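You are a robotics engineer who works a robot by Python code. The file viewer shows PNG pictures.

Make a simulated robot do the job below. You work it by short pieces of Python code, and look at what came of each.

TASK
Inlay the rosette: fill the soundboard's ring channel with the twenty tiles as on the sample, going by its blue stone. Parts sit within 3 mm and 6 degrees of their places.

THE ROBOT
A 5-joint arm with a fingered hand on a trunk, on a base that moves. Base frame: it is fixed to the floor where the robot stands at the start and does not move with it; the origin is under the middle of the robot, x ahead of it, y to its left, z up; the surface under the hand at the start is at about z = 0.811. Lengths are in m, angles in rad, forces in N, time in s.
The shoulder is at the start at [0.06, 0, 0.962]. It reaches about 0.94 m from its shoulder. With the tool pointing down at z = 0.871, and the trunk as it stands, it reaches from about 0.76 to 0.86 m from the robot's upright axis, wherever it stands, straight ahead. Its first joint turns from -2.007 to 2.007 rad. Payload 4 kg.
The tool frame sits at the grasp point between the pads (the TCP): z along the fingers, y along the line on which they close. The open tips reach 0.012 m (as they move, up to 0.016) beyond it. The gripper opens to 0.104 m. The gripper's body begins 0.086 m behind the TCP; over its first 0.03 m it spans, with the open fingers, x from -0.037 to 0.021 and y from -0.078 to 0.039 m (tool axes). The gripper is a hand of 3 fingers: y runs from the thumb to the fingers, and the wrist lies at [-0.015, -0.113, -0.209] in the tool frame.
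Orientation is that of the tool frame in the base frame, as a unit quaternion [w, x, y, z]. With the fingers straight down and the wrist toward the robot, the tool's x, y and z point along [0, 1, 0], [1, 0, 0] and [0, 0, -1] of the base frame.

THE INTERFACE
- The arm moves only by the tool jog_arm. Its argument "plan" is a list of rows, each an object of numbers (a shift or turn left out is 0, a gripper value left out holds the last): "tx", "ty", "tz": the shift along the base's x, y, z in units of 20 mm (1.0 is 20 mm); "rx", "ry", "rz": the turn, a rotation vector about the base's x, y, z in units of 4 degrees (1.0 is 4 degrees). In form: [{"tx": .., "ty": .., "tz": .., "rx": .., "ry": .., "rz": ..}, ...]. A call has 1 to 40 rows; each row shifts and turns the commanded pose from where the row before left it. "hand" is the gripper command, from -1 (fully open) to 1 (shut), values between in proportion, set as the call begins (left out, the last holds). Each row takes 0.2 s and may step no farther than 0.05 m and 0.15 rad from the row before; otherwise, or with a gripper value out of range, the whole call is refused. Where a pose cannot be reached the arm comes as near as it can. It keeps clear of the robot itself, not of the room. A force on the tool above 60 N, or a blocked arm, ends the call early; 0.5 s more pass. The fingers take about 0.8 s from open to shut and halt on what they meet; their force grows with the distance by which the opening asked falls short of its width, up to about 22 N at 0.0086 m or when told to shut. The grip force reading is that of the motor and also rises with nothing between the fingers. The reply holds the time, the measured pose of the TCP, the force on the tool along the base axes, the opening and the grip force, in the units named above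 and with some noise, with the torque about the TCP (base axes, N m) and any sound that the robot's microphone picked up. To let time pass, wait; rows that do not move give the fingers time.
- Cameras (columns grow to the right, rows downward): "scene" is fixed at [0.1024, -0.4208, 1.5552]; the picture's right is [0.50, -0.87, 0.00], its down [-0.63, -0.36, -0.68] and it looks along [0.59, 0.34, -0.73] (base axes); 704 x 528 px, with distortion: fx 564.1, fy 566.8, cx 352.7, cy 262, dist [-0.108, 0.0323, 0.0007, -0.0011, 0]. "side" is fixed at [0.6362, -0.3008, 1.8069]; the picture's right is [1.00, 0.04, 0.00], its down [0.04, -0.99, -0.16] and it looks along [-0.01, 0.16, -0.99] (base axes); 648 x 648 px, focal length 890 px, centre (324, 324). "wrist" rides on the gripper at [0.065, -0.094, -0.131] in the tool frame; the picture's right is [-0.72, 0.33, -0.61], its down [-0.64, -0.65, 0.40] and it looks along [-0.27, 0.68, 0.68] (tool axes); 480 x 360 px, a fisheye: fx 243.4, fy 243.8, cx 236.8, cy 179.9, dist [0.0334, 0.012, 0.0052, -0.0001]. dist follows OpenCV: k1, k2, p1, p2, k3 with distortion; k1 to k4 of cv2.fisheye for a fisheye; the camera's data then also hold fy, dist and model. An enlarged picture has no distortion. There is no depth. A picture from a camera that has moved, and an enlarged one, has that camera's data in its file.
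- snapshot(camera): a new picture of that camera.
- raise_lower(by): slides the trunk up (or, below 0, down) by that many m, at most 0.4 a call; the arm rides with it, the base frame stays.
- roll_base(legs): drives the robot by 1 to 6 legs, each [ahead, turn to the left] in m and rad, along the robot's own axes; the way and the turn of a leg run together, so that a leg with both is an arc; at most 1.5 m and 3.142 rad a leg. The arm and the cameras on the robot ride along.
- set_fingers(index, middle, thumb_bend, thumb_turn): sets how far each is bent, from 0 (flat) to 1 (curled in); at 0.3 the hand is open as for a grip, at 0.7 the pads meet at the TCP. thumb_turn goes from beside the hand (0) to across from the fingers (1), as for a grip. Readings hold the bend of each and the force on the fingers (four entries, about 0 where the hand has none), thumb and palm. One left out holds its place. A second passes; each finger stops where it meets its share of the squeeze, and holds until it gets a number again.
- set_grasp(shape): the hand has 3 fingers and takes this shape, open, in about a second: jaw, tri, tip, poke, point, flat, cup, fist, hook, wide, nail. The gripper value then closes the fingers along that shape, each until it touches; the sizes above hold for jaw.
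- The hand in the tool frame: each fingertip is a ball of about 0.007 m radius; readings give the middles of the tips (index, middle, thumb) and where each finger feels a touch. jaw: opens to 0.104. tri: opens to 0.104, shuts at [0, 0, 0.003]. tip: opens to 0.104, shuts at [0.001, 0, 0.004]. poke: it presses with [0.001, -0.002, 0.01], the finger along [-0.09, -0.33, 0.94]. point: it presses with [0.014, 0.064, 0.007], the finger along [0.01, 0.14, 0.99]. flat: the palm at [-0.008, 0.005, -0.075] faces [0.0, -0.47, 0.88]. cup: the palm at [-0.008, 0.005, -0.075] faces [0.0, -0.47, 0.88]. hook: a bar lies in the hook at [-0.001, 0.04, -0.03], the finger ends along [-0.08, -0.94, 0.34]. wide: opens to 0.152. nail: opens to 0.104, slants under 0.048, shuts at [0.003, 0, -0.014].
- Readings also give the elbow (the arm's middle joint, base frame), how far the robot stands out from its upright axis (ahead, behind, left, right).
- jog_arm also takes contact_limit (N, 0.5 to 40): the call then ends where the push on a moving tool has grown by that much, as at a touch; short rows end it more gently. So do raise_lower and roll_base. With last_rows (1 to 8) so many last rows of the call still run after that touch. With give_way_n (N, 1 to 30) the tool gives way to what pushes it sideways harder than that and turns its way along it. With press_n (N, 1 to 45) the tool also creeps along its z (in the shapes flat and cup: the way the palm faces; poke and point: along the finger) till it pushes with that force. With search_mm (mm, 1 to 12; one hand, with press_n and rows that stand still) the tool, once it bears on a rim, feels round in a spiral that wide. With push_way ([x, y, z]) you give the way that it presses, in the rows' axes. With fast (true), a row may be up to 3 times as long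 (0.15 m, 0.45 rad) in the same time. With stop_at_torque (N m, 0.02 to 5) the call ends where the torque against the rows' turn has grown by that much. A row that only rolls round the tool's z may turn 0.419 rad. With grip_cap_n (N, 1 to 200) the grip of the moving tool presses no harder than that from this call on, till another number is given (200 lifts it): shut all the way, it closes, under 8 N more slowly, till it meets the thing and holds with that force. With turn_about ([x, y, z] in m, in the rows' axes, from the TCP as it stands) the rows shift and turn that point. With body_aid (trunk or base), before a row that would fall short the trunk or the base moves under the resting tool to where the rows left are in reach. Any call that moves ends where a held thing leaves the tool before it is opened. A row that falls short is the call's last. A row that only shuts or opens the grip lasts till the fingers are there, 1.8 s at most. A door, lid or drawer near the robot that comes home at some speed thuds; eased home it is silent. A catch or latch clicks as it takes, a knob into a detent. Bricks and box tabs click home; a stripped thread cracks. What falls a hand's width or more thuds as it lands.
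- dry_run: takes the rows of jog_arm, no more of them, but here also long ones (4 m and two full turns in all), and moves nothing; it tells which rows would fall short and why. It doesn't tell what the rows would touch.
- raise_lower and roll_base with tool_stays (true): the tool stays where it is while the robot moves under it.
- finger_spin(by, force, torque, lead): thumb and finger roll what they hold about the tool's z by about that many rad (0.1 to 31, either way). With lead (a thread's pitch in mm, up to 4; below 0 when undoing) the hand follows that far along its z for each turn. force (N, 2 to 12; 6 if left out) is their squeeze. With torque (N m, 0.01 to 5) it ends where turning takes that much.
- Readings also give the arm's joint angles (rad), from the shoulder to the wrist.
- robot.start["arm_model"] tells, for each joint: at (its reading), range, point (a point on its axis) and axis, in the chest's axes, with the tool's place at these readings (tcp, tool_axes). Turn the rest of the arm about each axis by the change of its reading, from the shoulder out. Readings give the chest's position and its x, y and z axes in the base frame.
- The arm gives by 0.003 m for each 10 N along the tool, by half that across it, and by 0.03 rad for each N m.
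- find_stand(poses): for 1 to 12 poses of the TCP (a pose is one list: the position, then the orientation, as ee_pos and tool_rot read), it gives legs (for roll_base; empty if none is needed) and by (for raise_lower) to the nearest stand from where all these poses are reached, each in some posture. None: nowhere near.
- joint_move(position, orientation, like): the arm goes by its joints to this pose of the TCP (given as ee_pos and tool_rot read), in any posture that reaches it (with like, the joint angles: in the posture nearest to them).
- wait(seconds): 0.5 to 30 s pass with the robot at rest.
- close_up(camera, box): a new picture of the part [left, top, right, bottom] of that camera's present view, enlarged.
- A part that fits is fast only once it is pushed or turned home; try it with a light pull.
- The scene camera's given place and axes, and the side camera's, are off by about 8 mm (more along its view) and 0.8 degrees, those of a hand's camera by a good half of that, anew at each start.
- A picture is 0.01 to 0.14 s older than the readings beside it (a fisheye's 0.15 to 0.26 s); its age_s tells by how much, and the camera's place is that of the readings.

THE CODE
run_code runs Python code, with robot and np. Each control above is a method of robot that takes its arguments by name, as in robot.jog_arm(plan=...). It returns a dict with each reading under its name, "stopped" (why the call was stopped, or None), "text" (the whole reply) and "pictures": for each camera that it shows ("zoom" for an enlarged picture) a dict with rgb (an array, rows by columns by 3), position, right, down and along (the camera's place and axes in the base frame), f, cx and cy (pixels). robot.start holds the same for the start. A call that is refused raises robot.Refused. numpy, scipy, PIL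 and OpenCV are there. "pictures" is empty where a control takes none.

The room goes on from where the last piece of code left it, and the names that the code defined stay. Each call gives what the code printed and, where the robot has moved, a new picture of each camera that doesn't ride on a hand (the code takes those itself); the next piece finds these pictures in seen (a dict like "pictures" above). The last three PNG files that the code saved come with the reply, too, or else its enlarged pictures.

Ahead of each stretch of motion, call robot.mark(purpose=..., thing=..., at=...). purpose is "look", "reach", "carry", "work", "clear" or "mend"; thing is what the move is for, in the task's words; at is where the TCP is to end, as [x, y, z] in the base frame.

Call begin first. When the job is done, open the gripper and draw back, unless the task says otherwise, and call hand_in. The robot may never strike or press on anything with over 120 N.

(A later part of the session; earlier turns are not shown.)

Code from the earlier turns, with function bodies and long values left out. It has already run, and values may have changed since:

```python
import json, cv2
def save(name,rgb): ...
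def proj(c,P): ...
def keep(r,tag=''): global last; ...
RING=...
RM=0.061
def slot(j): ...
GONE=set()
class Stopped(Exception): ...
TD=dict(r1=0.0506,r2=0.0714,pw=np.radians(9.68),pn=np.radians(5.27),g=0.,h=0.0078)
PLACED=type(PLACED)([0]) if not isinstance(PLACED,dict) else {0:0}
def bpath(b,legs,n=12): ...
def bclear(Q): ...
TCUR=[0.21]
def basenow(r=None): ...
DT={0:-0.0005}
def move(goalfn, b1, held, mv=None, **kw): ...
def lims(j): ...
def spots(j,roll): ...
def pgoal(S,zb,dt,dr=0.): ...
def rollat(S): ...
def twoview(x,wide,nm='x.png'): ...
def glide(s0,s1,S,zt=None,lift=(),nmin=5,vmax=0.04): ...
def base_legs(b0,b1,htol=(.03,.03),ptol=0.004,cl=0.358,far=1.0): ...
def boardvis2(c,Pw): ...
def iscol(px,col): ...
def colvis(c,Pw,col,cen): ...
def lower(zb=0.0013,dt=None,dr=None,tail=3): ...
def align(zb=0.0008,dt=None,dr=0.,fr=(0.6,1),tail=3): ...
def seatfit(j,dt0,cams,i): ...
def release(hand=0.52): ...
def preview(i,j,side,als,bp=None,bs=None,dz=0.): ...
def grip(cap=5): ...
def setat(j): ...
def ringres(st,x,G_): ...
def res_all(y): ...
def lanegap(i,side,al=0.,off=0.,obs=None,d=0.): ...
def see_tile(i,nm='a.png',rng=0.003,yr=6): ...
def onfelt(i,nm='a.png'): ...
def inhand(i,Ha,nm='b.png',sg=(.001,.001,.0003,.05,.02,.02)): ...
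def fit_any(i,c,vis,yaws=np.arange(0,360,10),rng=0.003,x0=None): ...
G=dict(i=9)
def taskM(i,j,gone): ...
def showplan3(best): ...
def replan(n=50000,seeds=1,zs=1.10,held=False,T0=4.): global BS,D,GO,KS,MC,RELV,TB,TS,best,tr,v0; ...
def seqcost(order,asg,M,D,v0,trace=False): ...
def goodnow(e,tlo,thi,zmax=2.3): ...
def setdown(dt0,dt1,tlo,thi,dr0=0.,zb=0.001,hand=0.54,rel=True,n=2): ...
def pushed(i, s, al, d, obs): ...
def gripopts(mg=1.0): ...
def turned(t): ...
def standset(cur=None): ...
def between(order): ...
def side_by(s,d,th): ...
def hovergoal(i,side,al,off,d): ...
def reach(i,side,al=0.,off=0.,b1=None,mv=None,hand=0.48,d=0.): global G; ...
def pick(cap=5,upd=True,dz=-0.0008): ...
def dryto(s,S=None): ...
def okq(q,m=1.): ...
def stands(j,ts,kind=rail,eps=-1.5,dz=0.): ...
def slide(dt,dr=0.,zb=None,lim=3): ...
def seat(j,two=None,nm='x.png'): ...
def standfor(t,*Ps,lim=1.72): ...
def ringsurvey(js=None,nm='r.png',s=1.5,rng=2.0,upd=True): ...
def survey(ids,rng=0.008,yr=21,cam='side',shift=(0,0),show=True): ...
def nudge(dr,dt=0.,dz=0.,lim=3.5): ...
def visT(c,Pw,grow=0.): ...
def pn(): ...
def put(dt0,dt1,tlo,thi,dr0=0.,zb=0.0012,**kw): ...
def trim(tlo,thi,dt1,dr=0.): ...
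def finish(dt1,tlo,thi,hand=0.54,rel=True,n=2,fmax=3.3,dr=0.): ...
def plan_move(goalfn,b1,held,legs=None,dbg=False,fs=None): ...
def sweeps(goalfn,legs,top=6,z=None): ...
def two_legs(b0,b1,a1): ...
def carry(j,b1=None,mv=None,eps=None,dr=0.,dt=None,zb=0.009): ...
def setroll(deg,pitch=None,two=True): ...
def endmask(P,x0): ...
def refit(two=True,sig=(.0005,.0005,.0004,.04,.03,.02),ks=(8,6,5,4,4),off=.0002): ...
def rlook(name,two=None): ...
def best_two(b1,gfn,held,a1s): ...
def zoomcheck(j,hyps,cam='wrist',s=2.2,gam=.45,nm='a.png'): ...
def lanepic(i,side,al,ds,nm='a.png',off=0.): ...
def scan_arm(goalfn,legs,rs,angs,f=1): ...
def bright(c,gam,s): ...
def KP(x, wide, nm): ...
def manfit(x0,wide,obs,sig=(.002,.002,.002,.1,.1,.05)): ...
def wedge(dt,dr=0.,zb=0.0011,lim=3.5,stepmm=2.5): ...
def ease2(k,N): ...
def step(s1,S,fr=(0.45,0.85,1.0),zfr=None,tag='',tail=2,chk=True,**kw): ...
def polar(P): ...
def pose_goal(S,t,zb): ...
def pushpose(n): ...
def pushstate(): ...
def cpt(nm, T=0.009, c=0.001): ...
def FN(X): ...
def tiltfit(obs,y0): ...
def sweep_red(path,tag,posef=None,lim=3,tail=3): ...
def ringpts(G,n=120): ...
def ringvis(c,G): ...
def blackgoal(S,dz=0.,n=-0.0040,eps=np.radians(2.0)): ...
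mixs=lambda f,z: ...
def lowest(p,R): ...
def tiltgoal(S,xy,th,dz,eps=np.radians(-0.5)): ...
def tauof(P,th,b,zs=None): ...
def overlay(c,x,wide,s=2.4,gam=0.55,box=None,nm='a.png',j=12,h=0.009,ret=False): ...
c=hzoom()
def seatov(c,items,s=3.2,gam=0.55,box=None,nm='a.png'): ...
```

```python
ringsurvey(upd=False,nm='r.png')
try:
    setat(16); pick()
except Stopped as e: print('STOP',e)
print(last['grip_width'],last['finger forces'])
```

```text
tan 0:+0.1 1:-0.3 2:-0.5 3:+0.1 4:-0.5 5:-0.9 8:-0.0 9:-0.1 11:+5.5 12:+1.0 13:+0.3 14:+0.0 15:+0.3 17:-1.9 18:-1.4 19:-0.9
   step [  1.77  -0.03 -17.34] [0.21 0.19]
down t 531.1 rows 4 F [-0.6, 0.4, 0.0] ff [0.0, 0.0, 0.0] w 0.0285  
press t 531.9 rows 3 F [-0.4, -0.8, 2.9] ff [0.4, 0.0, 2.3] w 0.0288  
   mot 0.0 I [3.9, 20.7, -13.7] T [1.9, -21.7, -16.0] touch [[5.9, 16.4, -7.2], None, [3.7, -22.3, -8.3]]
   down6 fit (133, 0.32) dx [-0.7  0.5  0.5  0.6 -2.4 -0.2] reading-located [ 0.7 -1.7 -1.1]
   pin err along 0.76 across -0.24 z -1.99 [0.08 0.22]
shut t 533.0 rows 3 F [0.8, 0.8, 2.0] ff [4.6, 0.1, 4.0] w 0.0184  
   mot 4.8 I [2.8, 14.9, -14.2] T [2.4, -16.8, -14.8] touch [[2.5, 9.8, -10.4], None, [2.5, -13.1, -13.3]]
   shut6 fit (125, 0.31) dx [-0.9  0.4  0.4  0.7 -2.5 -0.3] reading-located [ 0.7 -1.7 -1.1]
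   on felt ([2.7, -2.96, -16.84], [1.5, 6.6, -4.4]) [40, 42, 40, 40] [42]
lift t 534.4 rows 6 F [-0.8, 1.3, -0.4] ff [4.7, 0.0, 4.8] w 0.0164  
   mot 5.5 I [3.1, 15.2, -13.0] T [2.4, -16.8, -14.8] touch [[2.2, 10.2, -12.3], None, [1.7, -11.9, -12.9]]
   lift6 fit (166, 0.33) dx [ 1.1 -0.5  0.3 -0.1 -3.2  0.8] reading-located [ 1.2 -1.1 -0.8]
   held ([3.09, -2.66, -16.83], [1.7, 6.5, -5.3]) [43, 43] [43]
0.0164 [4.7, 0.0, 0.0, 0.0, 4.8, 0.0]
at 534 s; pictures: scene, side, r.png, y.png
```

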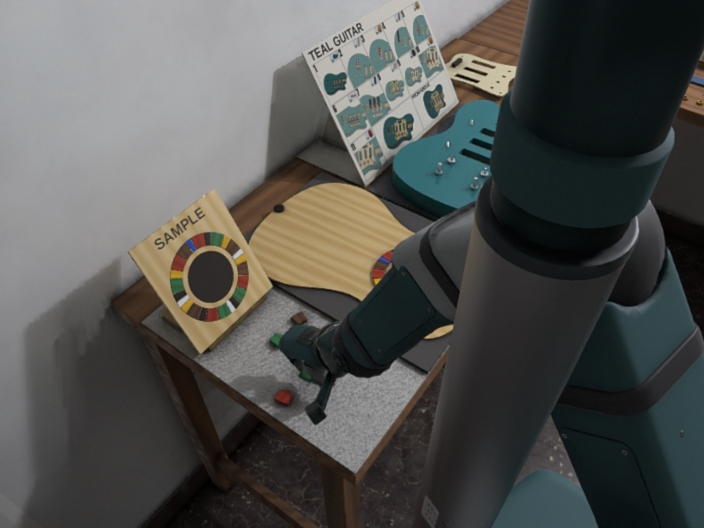

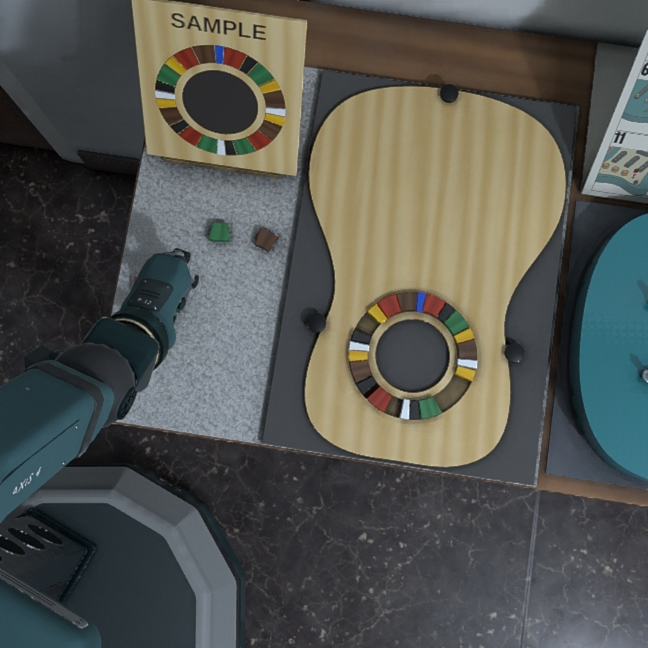

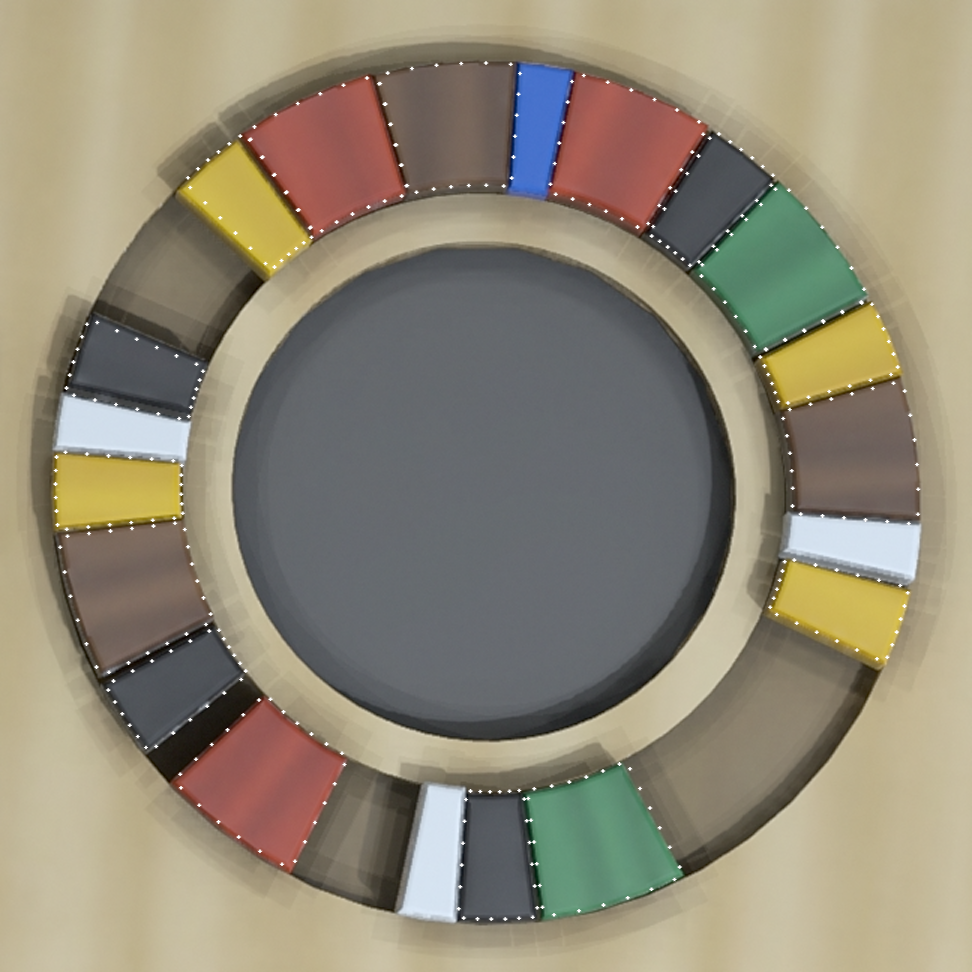

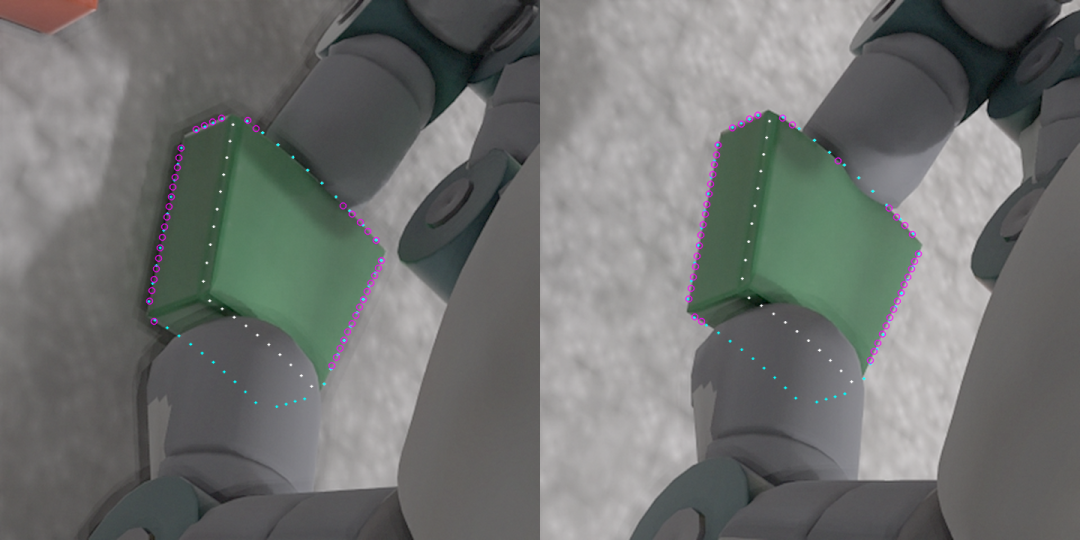

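```python
G['j']=16; G['eps']=np.radians(-1.5); G['two']=True
stands(16,[0.78,0.82,0.84,0.86,0.88],turned)
print(lims(16))
b1=turned(0.85)
gfn=lambda S:pgoal(S,0.009,0.0,0.0095)
r=best_two(b1,gfn,True,[0.1,0.17,0.25,0.33])
print(r)
```

```text
t 0.78 tau -9.8 roll -3.1 ok [-1.7   1.    1.29  0.17 -0.27  0.6 ]
t 0.82 tau -8.1 roll -1.5 ok [-1.74  1.09  1.1   0.27 -0.22  0.63]
t 0.84 tau -7.4 roll -0.7 ok [-1.75  1.14  0.98  0.33 -0.2   0.65]
t 0.86 tau -6.7 roll 0.0 ok [-1.77  1.21  0.85  0.4  -0.18  0.66]
t 0.88 tau -6.0 roll 0.7 ok [-1.78  1.29  0.68  0.48 -0.16  0.68]
(-0.0012300000000000002, -0.0002499999999999999, -0.00247, 0.00103)
a1 0.1 clear 0.365 0.531 0.891 no way {'ik': 45, 'sweep': 137, 'glide': 0} need 0.015
a1 0.17 clear 0.365 0.527 0.891 no way {'ik': 45, 'sweep': 137, 'glide': 0} need 0.015
a1 0.25 clear 0.365 0.522 0.891 no way {'ik': 45, 'sweep': 137, 'glide': 0} need 0.015
a1 0.33 clear 0.365 0.516 0.891 no way {'ik': 45, 'sweep': 137, 'glide': 0} need 0.015
[None, None, None, None]
at 534 s; pictures: none, as the robot has not moved
```

```python
for a1 in (0.33,0.5,0.65,0.8):
    lg=two_legs(basenow(),b1,a1); print('a1',a1,np.round(lg,3).tolist(), 'clear',round(min(bclear(p) for p in bpath(basenow(),lg)),3) if False else '')
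    try:
        r=scan_arm(gfn,lg,[0.48,0.52,0.56,0.6,0.65],[90,95,100,105])
        if r is not None: print(r)
    except Exception as e: print('ERR',repr(e))
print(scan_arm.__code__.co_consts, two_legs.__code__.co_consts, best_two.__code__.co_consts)
```

```text
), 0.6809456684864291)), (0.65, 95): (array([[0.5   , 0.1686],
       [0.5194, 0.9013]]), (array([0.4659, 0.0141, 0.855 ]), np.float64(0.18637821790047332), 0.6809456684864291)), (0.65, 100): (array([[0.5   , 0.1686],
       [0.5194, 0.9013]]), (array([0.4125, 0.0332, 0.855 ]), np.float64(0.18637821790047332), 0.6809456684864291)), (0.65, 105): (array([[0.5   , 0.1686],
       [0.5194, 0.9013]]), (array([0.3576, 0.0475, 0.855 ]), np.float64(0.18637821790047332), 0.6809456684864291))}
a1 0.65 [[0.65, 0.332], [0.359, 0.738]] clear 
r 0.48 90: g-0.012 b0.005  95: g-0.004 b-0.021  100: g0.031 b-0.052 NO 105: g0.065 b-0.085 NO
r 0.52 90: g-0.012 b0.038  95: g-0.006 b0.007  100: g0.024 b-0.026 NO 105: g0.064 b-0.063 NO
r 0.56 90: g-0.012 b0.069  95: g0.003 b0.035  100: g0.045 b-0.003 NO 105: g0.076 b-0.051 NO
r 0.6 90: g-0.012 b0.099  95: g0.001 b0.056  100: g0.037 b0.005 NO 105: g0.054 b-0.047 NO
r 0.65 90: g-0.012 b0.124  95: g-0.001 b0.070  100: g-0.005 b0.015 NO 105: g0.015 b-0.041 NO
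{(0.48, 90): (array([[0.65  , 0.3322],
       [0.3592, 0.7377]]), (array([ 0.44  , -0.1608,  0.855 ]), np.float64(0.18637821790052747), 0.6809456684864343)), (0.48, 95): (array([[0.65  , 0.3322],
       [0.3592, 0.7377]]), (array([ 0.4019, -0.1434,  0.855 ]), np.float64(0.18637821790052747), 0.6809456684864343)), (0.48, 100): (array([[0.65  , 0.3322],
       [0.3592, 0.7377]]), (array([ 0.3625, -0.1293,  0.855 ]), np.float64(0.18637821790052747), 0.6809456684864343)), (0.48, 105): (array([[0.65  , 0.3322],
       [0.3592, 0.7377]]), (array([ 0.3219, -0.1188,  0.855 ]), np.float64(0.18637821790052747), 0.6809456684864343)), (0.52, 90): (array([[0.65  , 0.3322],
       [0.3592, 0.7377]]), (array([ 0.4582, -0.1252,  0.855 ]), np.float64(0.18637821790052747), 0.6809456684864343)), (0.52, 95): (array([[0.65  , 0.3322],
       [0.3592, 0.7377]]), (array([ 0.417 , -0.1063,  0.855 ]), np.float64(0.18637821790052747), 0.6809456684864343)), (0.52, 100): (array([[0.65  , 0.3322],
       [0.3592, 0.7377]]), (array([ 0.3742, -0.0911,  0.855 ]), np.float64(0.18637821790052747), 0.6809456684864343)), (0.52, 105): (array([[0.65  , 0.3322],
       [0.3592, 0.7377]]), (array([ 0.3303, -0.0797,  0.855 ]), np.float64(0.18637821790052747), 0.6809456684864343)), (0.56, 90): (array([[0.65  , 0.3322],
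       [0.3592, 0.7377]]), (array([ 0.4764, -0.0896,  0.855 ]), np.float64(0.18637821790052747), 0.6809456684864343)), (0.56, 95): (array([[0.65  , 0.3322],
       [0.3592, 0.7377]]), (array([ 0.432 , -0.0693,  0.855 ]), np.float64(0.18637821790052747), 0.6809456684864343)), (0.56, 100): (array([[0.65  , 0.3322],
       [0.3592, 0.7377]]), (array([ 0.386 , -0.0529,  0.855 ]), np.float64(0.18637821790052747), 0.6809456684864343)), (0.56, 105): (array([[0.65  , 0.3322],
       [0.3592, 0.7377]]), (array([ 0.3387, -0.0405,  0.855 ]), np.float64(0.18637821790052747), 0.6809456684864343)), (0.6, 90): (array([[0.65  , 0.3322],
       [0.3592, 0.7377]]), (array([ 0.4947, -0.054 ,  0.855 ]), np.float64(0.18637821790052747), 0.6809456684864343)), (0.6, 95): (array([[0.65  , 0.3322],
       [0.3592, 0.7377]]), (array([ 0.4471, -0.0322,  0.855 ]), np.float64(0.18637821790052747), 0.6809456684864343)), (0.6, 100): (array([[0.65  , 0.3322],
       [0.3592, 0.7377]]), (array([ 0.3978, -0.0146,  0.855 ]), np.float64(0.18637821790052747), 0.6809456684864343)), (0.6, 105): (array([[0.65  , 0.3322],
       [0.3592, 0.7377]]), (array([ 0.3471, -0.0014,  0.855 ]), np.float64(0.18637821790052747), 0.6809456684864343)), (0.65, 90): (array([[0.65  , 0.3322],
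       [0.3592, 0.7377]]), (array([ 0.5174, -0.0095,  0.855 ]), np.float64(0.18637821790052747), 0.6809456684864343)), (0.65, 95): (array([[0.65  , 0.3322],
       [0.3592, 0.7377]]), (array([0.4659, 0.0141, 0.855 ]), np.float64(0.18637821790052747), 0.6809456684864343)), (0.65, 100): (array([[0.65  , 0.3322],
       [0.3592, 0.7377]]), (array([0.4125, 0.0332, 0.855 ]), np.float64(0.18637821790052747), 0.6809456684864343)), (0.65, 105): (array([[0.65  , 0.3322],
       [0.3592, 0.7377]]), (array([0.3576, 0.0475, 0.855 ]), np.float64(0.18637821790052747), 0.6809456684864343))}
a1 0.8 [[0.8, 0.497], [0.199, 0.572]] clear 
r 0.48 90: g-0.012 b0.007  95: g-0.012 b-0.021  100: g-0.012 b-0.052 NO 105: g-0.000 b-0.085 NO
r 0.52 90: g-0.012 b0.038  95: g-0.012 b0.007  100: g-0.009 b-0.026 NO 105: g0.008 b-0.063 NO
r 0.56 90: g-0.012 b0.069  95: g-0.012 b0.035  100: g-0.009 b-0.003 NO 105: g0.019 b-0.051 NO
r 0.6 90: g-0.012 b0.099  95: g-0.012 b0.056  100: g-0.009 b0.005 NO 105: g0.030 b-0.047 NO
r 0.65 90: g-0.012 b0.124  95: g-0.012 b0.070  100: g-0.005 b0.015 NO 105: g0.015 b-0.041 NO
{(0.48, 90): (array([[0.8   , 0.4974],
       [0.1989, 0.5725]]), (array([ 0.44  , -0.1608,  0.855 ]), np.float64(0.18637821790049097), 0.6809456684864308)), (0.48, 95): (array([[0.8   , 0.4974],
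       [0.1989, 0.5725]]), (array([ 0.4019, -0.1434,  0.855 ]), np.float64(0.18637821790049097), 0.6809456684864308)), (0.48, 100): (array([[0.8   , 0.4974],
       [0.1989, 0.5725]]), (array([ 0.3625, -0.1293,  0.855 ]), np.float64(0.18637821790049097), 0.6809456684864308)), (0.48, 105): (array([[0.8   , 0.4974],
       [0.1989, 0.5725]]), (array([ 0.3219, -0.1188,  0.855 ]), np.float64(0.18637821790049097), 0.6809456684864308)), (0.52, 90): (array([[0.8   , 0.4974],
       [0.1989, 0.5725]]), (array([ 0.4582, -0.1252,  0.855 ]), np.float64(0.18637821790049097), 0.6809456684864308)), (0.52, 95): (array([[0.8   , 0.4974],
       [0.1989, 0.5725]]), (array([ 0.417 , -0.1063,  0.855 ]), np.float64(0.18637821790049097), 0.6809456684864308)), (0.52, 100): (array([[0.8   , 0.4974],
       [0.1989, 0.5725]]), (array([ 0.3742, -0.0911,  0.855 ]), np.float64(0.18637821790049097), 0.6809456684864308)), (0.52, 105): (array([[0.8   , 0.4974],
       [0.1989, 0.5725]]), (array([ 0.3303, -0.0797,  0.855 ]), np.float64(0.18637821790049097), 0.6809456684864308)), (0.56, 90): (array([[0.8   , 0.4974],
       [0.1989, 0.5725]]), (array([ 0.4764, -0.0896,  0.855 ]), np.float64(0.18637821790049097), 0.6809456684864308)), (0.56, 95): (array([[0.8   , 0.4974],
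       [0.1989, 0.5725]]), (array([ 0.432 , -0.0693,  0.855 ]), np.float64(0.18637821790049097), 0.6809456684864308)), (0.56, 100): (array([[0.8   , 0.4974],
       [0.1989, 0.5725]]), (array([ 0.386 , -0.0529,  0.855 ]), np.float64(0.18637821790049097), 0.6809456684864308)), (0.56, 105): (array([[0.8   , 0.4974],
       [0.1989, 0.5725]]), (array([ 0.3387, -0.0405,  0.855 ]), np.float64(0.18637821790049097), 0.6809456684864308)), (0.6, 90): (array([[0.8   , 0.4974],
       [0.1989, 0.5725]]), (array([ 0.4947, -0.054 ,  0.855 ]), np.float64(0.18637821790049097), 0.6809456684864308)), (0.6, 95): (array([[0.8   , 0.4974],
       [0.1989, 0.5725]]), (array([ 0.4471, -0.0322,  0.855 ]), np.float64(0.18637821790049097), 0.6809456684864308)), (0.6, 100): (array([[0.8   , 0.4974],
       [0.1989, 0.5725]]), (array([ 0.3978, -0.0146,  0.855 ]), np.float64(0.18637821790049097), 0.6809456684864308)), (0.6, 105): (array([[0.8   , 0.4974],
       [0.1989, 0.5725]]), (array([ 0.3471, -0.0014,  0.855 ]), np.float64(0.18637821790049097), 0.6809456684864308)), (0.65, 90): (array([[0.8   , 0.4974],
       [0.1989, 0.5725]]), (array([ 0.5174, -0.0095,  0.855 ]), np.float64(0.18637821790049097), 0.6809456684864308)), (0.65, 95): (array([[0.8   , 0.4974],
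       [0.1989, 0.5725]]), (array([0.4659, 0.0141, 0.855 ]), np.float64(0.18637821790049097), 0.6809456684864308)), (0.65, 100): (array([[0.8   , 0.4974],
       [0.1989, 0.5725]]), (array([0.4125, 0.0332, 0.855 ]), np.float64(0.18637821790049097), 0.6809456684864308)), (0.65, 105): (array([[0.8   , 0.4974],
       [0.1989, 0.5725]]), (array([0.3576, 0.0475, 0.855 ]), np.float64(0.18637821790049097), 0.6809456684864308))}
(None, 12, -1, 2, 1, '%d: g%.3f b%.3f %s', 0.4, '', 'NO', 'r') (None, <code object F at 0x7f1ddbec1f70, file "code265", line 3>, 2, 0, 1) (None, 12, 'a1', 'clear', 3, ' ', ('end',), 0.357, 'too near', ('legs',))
at 534 s; pictures: none, as the robot has not moved
```

```python
for a1 in (0.17,0.35,0.5):
    lg=two_legs(basenow(),b1,a1); print('a1',a1,np.round(lg,3).tolist())
    r=scan_arm(gfn,lg,[0.54,0.57,0.6,0.63],[94,96,98,100])
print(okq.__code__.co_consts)
```

```text
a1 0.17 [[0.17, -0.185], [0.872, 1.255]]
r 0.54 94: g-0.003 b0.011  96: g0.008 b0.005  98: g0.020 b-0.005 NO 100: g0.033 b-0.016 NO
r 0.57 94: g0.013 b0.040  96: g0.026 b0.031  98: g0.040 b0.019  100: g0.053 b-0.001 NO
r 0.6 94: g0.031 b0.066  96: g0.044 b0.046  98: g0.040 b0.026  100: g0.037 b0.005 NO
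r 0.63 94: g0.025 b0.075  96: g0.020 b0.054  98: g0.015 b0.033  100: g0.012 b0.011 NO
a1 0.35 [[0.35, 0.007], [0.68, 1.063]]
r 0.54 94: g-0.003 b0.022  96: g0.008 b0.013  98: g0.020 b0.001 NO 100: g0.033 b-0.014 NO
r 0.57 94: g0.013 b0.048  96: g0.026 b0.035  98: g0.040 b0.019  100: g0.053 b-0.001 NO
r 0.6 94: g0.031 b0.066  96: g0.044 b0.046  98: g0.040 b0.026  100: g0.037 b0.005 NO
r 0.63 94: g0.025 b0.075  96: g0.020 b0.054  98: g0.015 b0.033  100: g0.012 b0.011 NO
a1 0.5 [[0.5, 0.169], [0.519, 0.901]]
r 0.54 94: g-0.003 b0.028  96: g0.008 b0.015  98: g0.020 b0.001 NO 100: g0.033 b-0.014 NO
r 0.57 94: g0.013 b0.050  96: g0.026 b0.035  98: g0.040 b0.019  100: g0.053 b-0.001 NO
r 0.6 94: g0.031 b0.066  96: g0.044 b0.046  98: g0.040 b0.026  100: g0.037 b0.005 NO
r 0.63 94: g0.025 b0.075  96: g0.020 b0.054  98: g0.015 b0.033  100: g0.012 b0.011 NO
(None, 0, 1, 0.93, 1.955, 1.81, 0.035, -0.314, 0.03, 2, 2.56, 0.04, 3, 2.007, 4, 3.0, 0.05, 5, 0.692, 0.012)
at 534 s; pictures: none, as the robot has not moved
```

```python
lg=two_legs(basenow(),b1,0.5)
r=scan_arm(gfn,lg,[0.6],[96])
mv=r[(0.6,96)]
try:
    carry(16,b1,mv,eps=-1.5,dt=-0.0007,dr=0.0095); TCUR[0]=0.85
except Stopped as e: print('STOP',e)
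print(basenow(),last['finger forces'])
```

```text
r 0.6 96: g0.044 b0.046 
   swing rows 5 gap 0.044 floor 0.020
swing t 535.8 rows 5 F [0.8, 0.9, -0.3] ff [4.8, 0.1, 4.8] w 0.0164  
drive 6.1 s [ 1.1839 -0.6997  0.6177] off [3.9 4.6 1.2] ff [4.4, 4.3] 
   travel rows 6 gap 0.058 floor 0.008
travel t 543.9 rows 8 F [0.1, -0.6, -0.8] ff [4.2, 0.0, 4.2] w 0.0163  
   mot 4.9 I [2.7, 15.4, -14.1] T [3.3, -16.8, -15.6] touch [[3.3, 9.9, -12.7], None, [1.5, -11.4, -13.1]]
   hover16 fit (189, 0.31) dx [ 0.2 -0.9  0.1  0.8 -3.4  1.9] reading-located [ 2.1  0.  -1.9]
   held ([3.34, -2.33, -16.39], [0.9, 6.8, -3.0]) {'inl': 84, 'n': [43, 46], 'off': [[-0.11, 0.24]], 'bias': [-0.4, -0.1], 'sd': [0.07, 0.16, 0.15, 0.26, 0.45, 0.4]}
    {'rad': 11.48, 'tan': 0.28, 'yaw': -3.4, 'roll': 1.0, 'pitch': -0.5, 'z': [7.0, 6.8, 6.5, 6.6]}
   spots [-0.79 -0.79  0.88] ik [-1.75  1.17  0.94  0.35 -0.23  0.65  0.  ]
[ 1.184  -0.6996  0.6184] [4.2, 0.0, 0.1, 0.0, 4.2, 0.1]
at 544 s; pictures: scene, side, x.png
```

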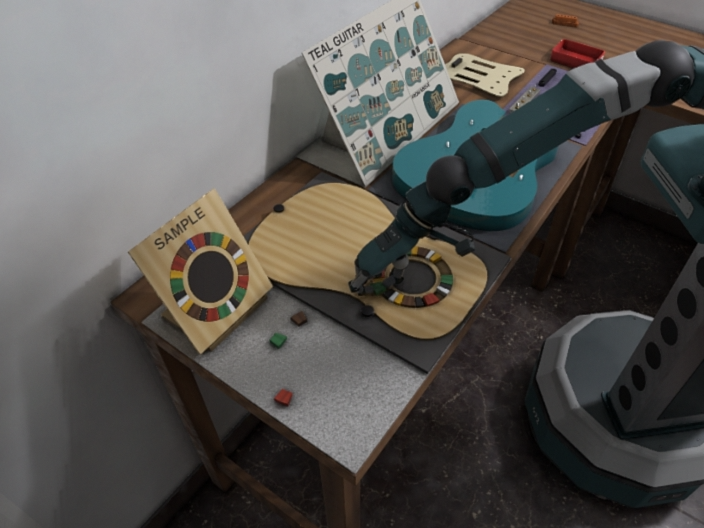

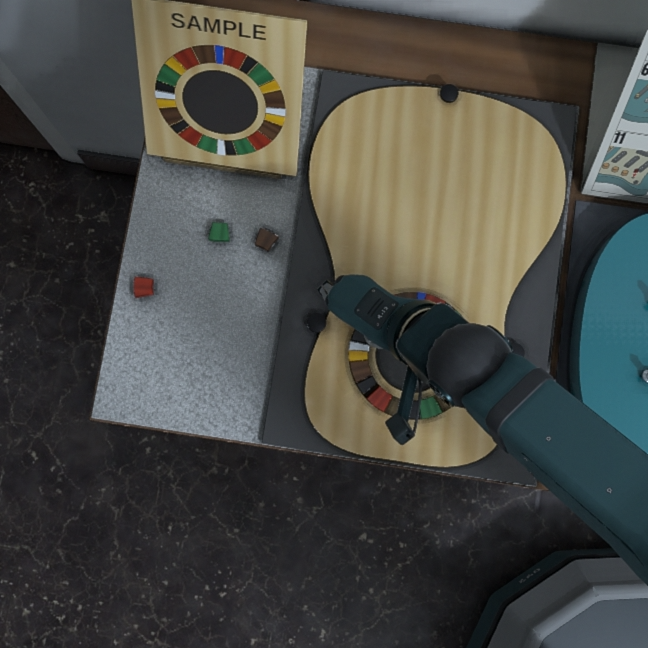

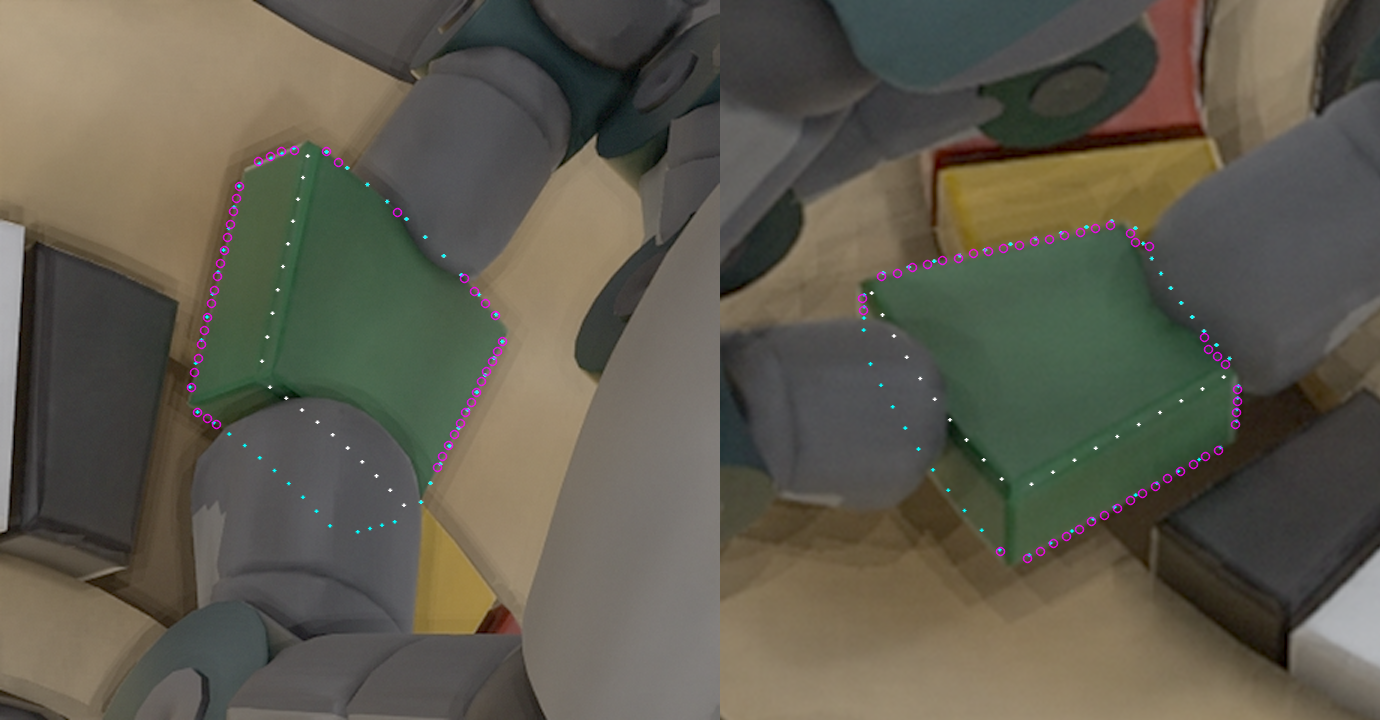

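```python
try:
    lower(zb=0.0014,dt=-0.0007,dr=0.009)
except Stopped as e: print('STOP',e)
print(last['finger forces'],last.get('mean force'))
```

```text
step [ 2.52 -0.42 -5.04] [3.17 0.24]
lower t 545.2 rows 6 F [-0.8, 0.0, -0.5] ff [5.2, 0.0, 5.1] w 0.0169  
   mot 4.6 I [2.7, 15.4, -14.1] T [3.3, -16.8, -15.6] touch [[1.5, 9.3, -12.1], None, [3.1, -11.4, -14.7]]
   low16 fit (193, 0.31) dx [-1.2 -0.9  0.7  0.3 -2.6  1.6] reading-located [ 3.4 -0.5 -0.5]
   held ([2.98, -2.42, -16.7], [-0.7, 6.4, -3.2]) {'inl': 80, 'n': [43, 44], 'off': [[0.11, 0.05]], 'bias': [-0.3, 0.0], 'sd': [0.08, 0.16, 0.15, 0.29, 0.49, 0.44]}
    {'rad': 8.99, 'tan': -1.29, 'yaw': 1.2, 'roll': -1.7, 'pitch': -1.8, 'z': [3.5, 3.0, 3.4, 4.2]}
[5.2, 0.0, 0.0, 0.0, 5.1, 0.1] [0.27, -0.18, -0.02]
at 545 s; pictures: scene, side, x.png
```

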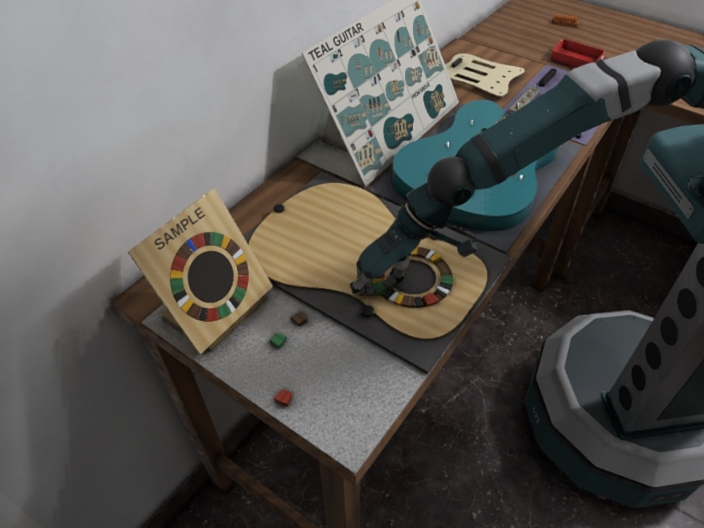

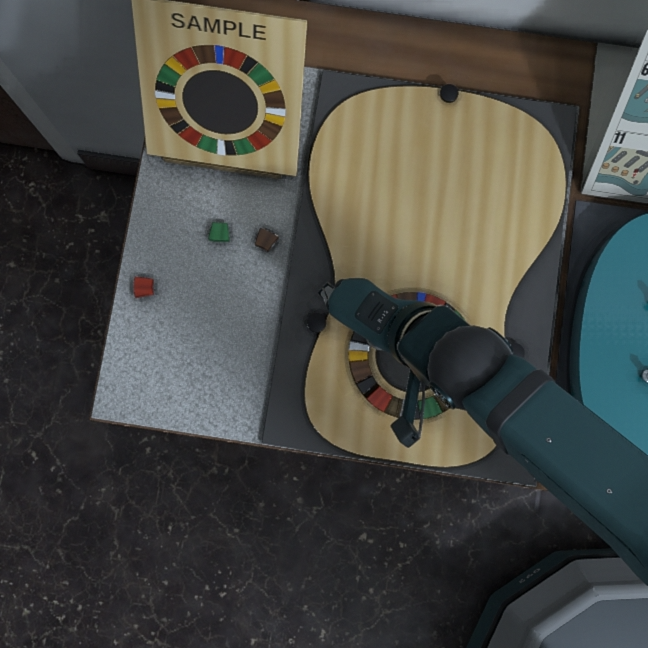

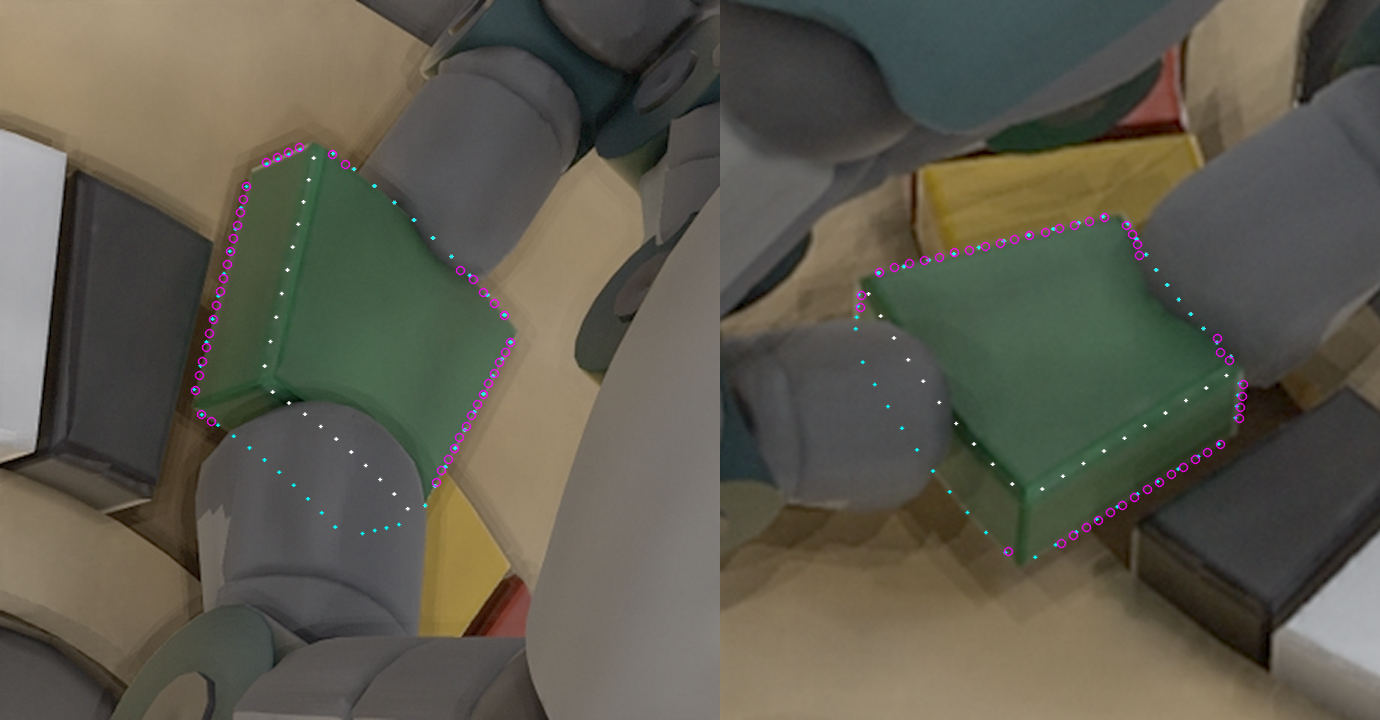

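```python
try:
    wedge(-0.0006,0.0003,zb=0.0014)
except Stopped as e: print('STOP',e)
print(last['finger forces'],last.get('mean force'))
```

```text
wedge t 546.8 rows 7 F [-0.2, 0.9, 0.6] ff [5.1, 0.0, 5.1] w 0.0169  
   mot 5.0 I [2.7, 15.4, -14.1] T [3.3, -16.8, -15.6] touch [[1.2, 10.2, -11.8], None, [3.6, -10.4, -14.7]]
   mean force [0.28, 0.29, 0.14] 
   wg16 fit (193, 0.28) dx [-1.8 -0.4  1.4  1.5 -3.8  1.4] reading-located [ 2.4 -1.6  0.6]
   held ([2.81, -2.34, -16.53], [-0.9, 6.7, -3.2]) {'inl': 49, 'n': [24, 27], 'off': [[-0.05, 0.03]], 'bias': [-0.3, 0.3], 'sd': [0.09, 0.17, 0.16, 0.33, 0.58, 0.54]}
    {'rad': -0.23, 'tan': -0.48, 'yaw': -0.2, 'roll': -0.9, 'pitch': -2.3, 'z': [1.5, 0.8, 1.0, 1.9]}
[5.1, 0.0, 0.0, 0.0, 5.1, 0.1] [0.28, 0.29, 0.14]
at 547 s; pictures: scene, side, x.png
```

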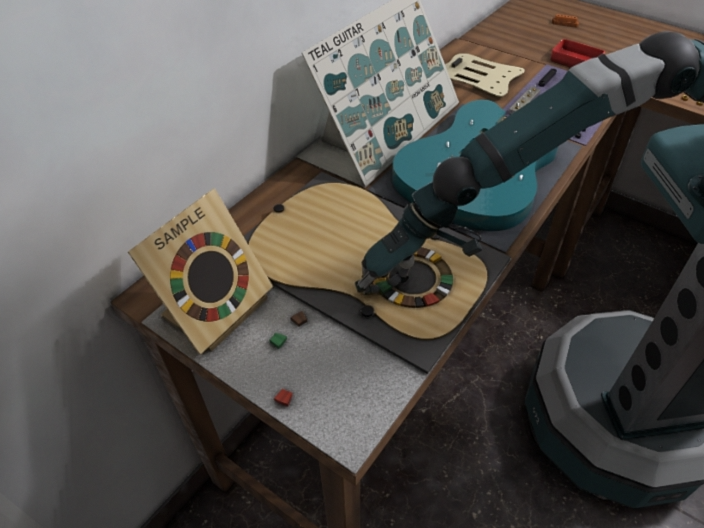

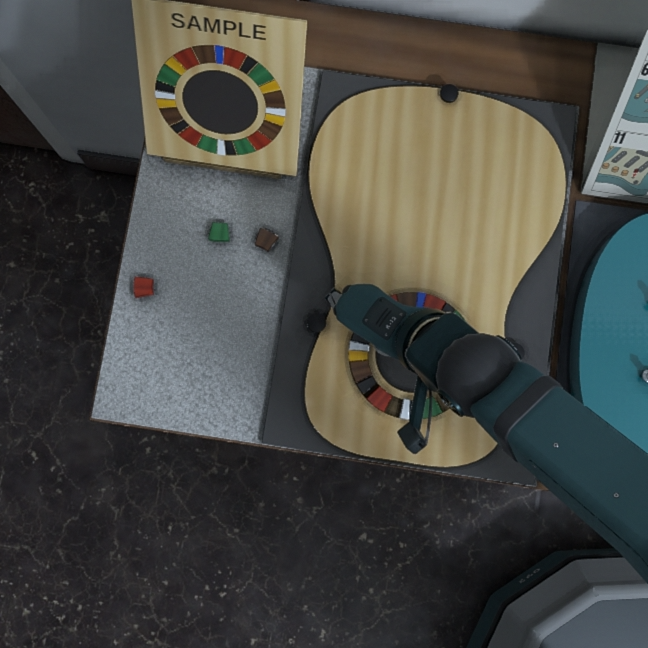

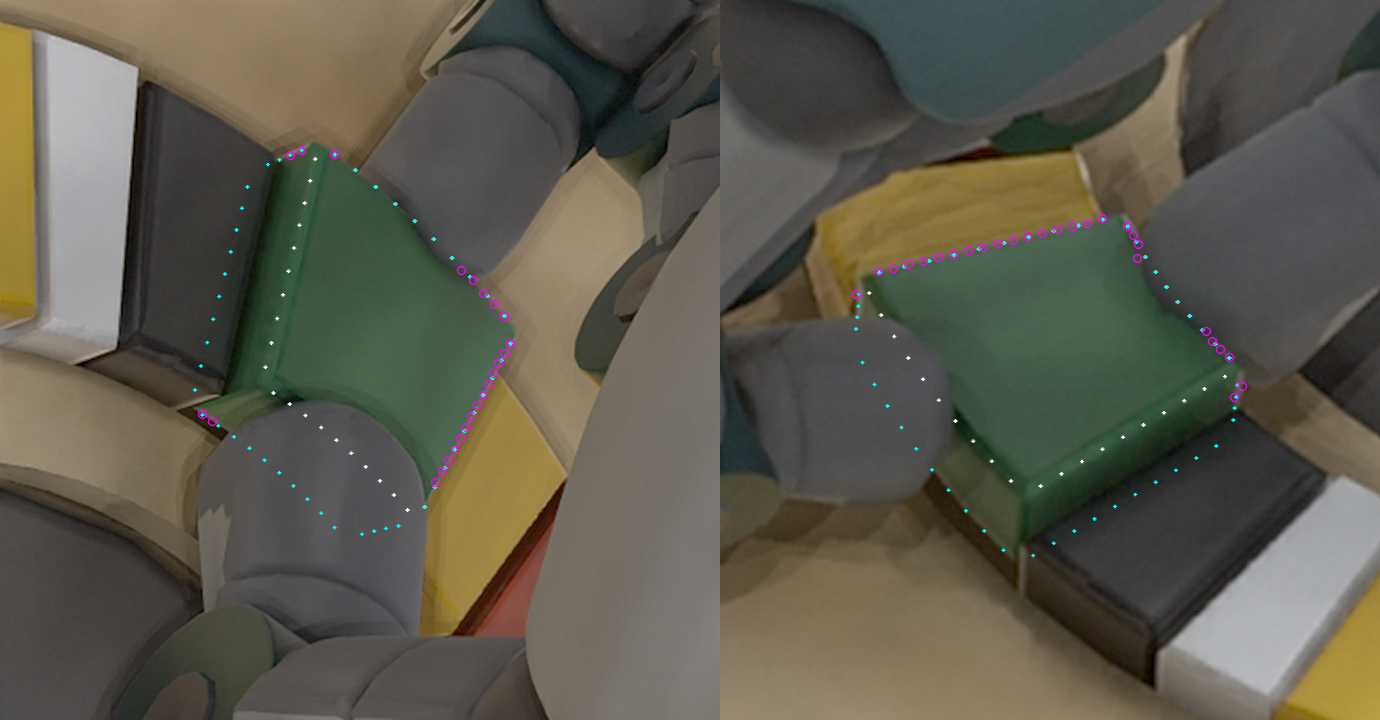

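```python
try:
    release(0.54)
except Stopped as e: print('STOP',e)
```

```text
open t 548.0 rows 3 F [0.3, 0.1, 0.6] ff [0.0, 0.0, 0.2] w 0.0235  
   mot 0.0 I [2.8, 19.3, -14.4] T [3.0, -19.3, -15.1] touch -
   open16 fit (192, 0.28) dx [-1.9 -0.4  1.3  1.5 -3.8  1.4] reading-located [ 2.4 -1.4  0.6]
   seated? {'rad': -0.32, 'tan': -0.65, 'yaw': -0.0, 'roll': 0.9, 'pitch': -0.7, 'z': [-2.4, -2.7, -2.9, -2.7]} {'inl': 56, 'n': [23, 34], 'off': [[-0.06, -0.16]], 'bias': [-0.5, -0.6], 'sd': [0.16, 0.21, 0.22, 0.48, 0.6, 1.13]}
at 548 s; pictures: scene, side, x.png
```

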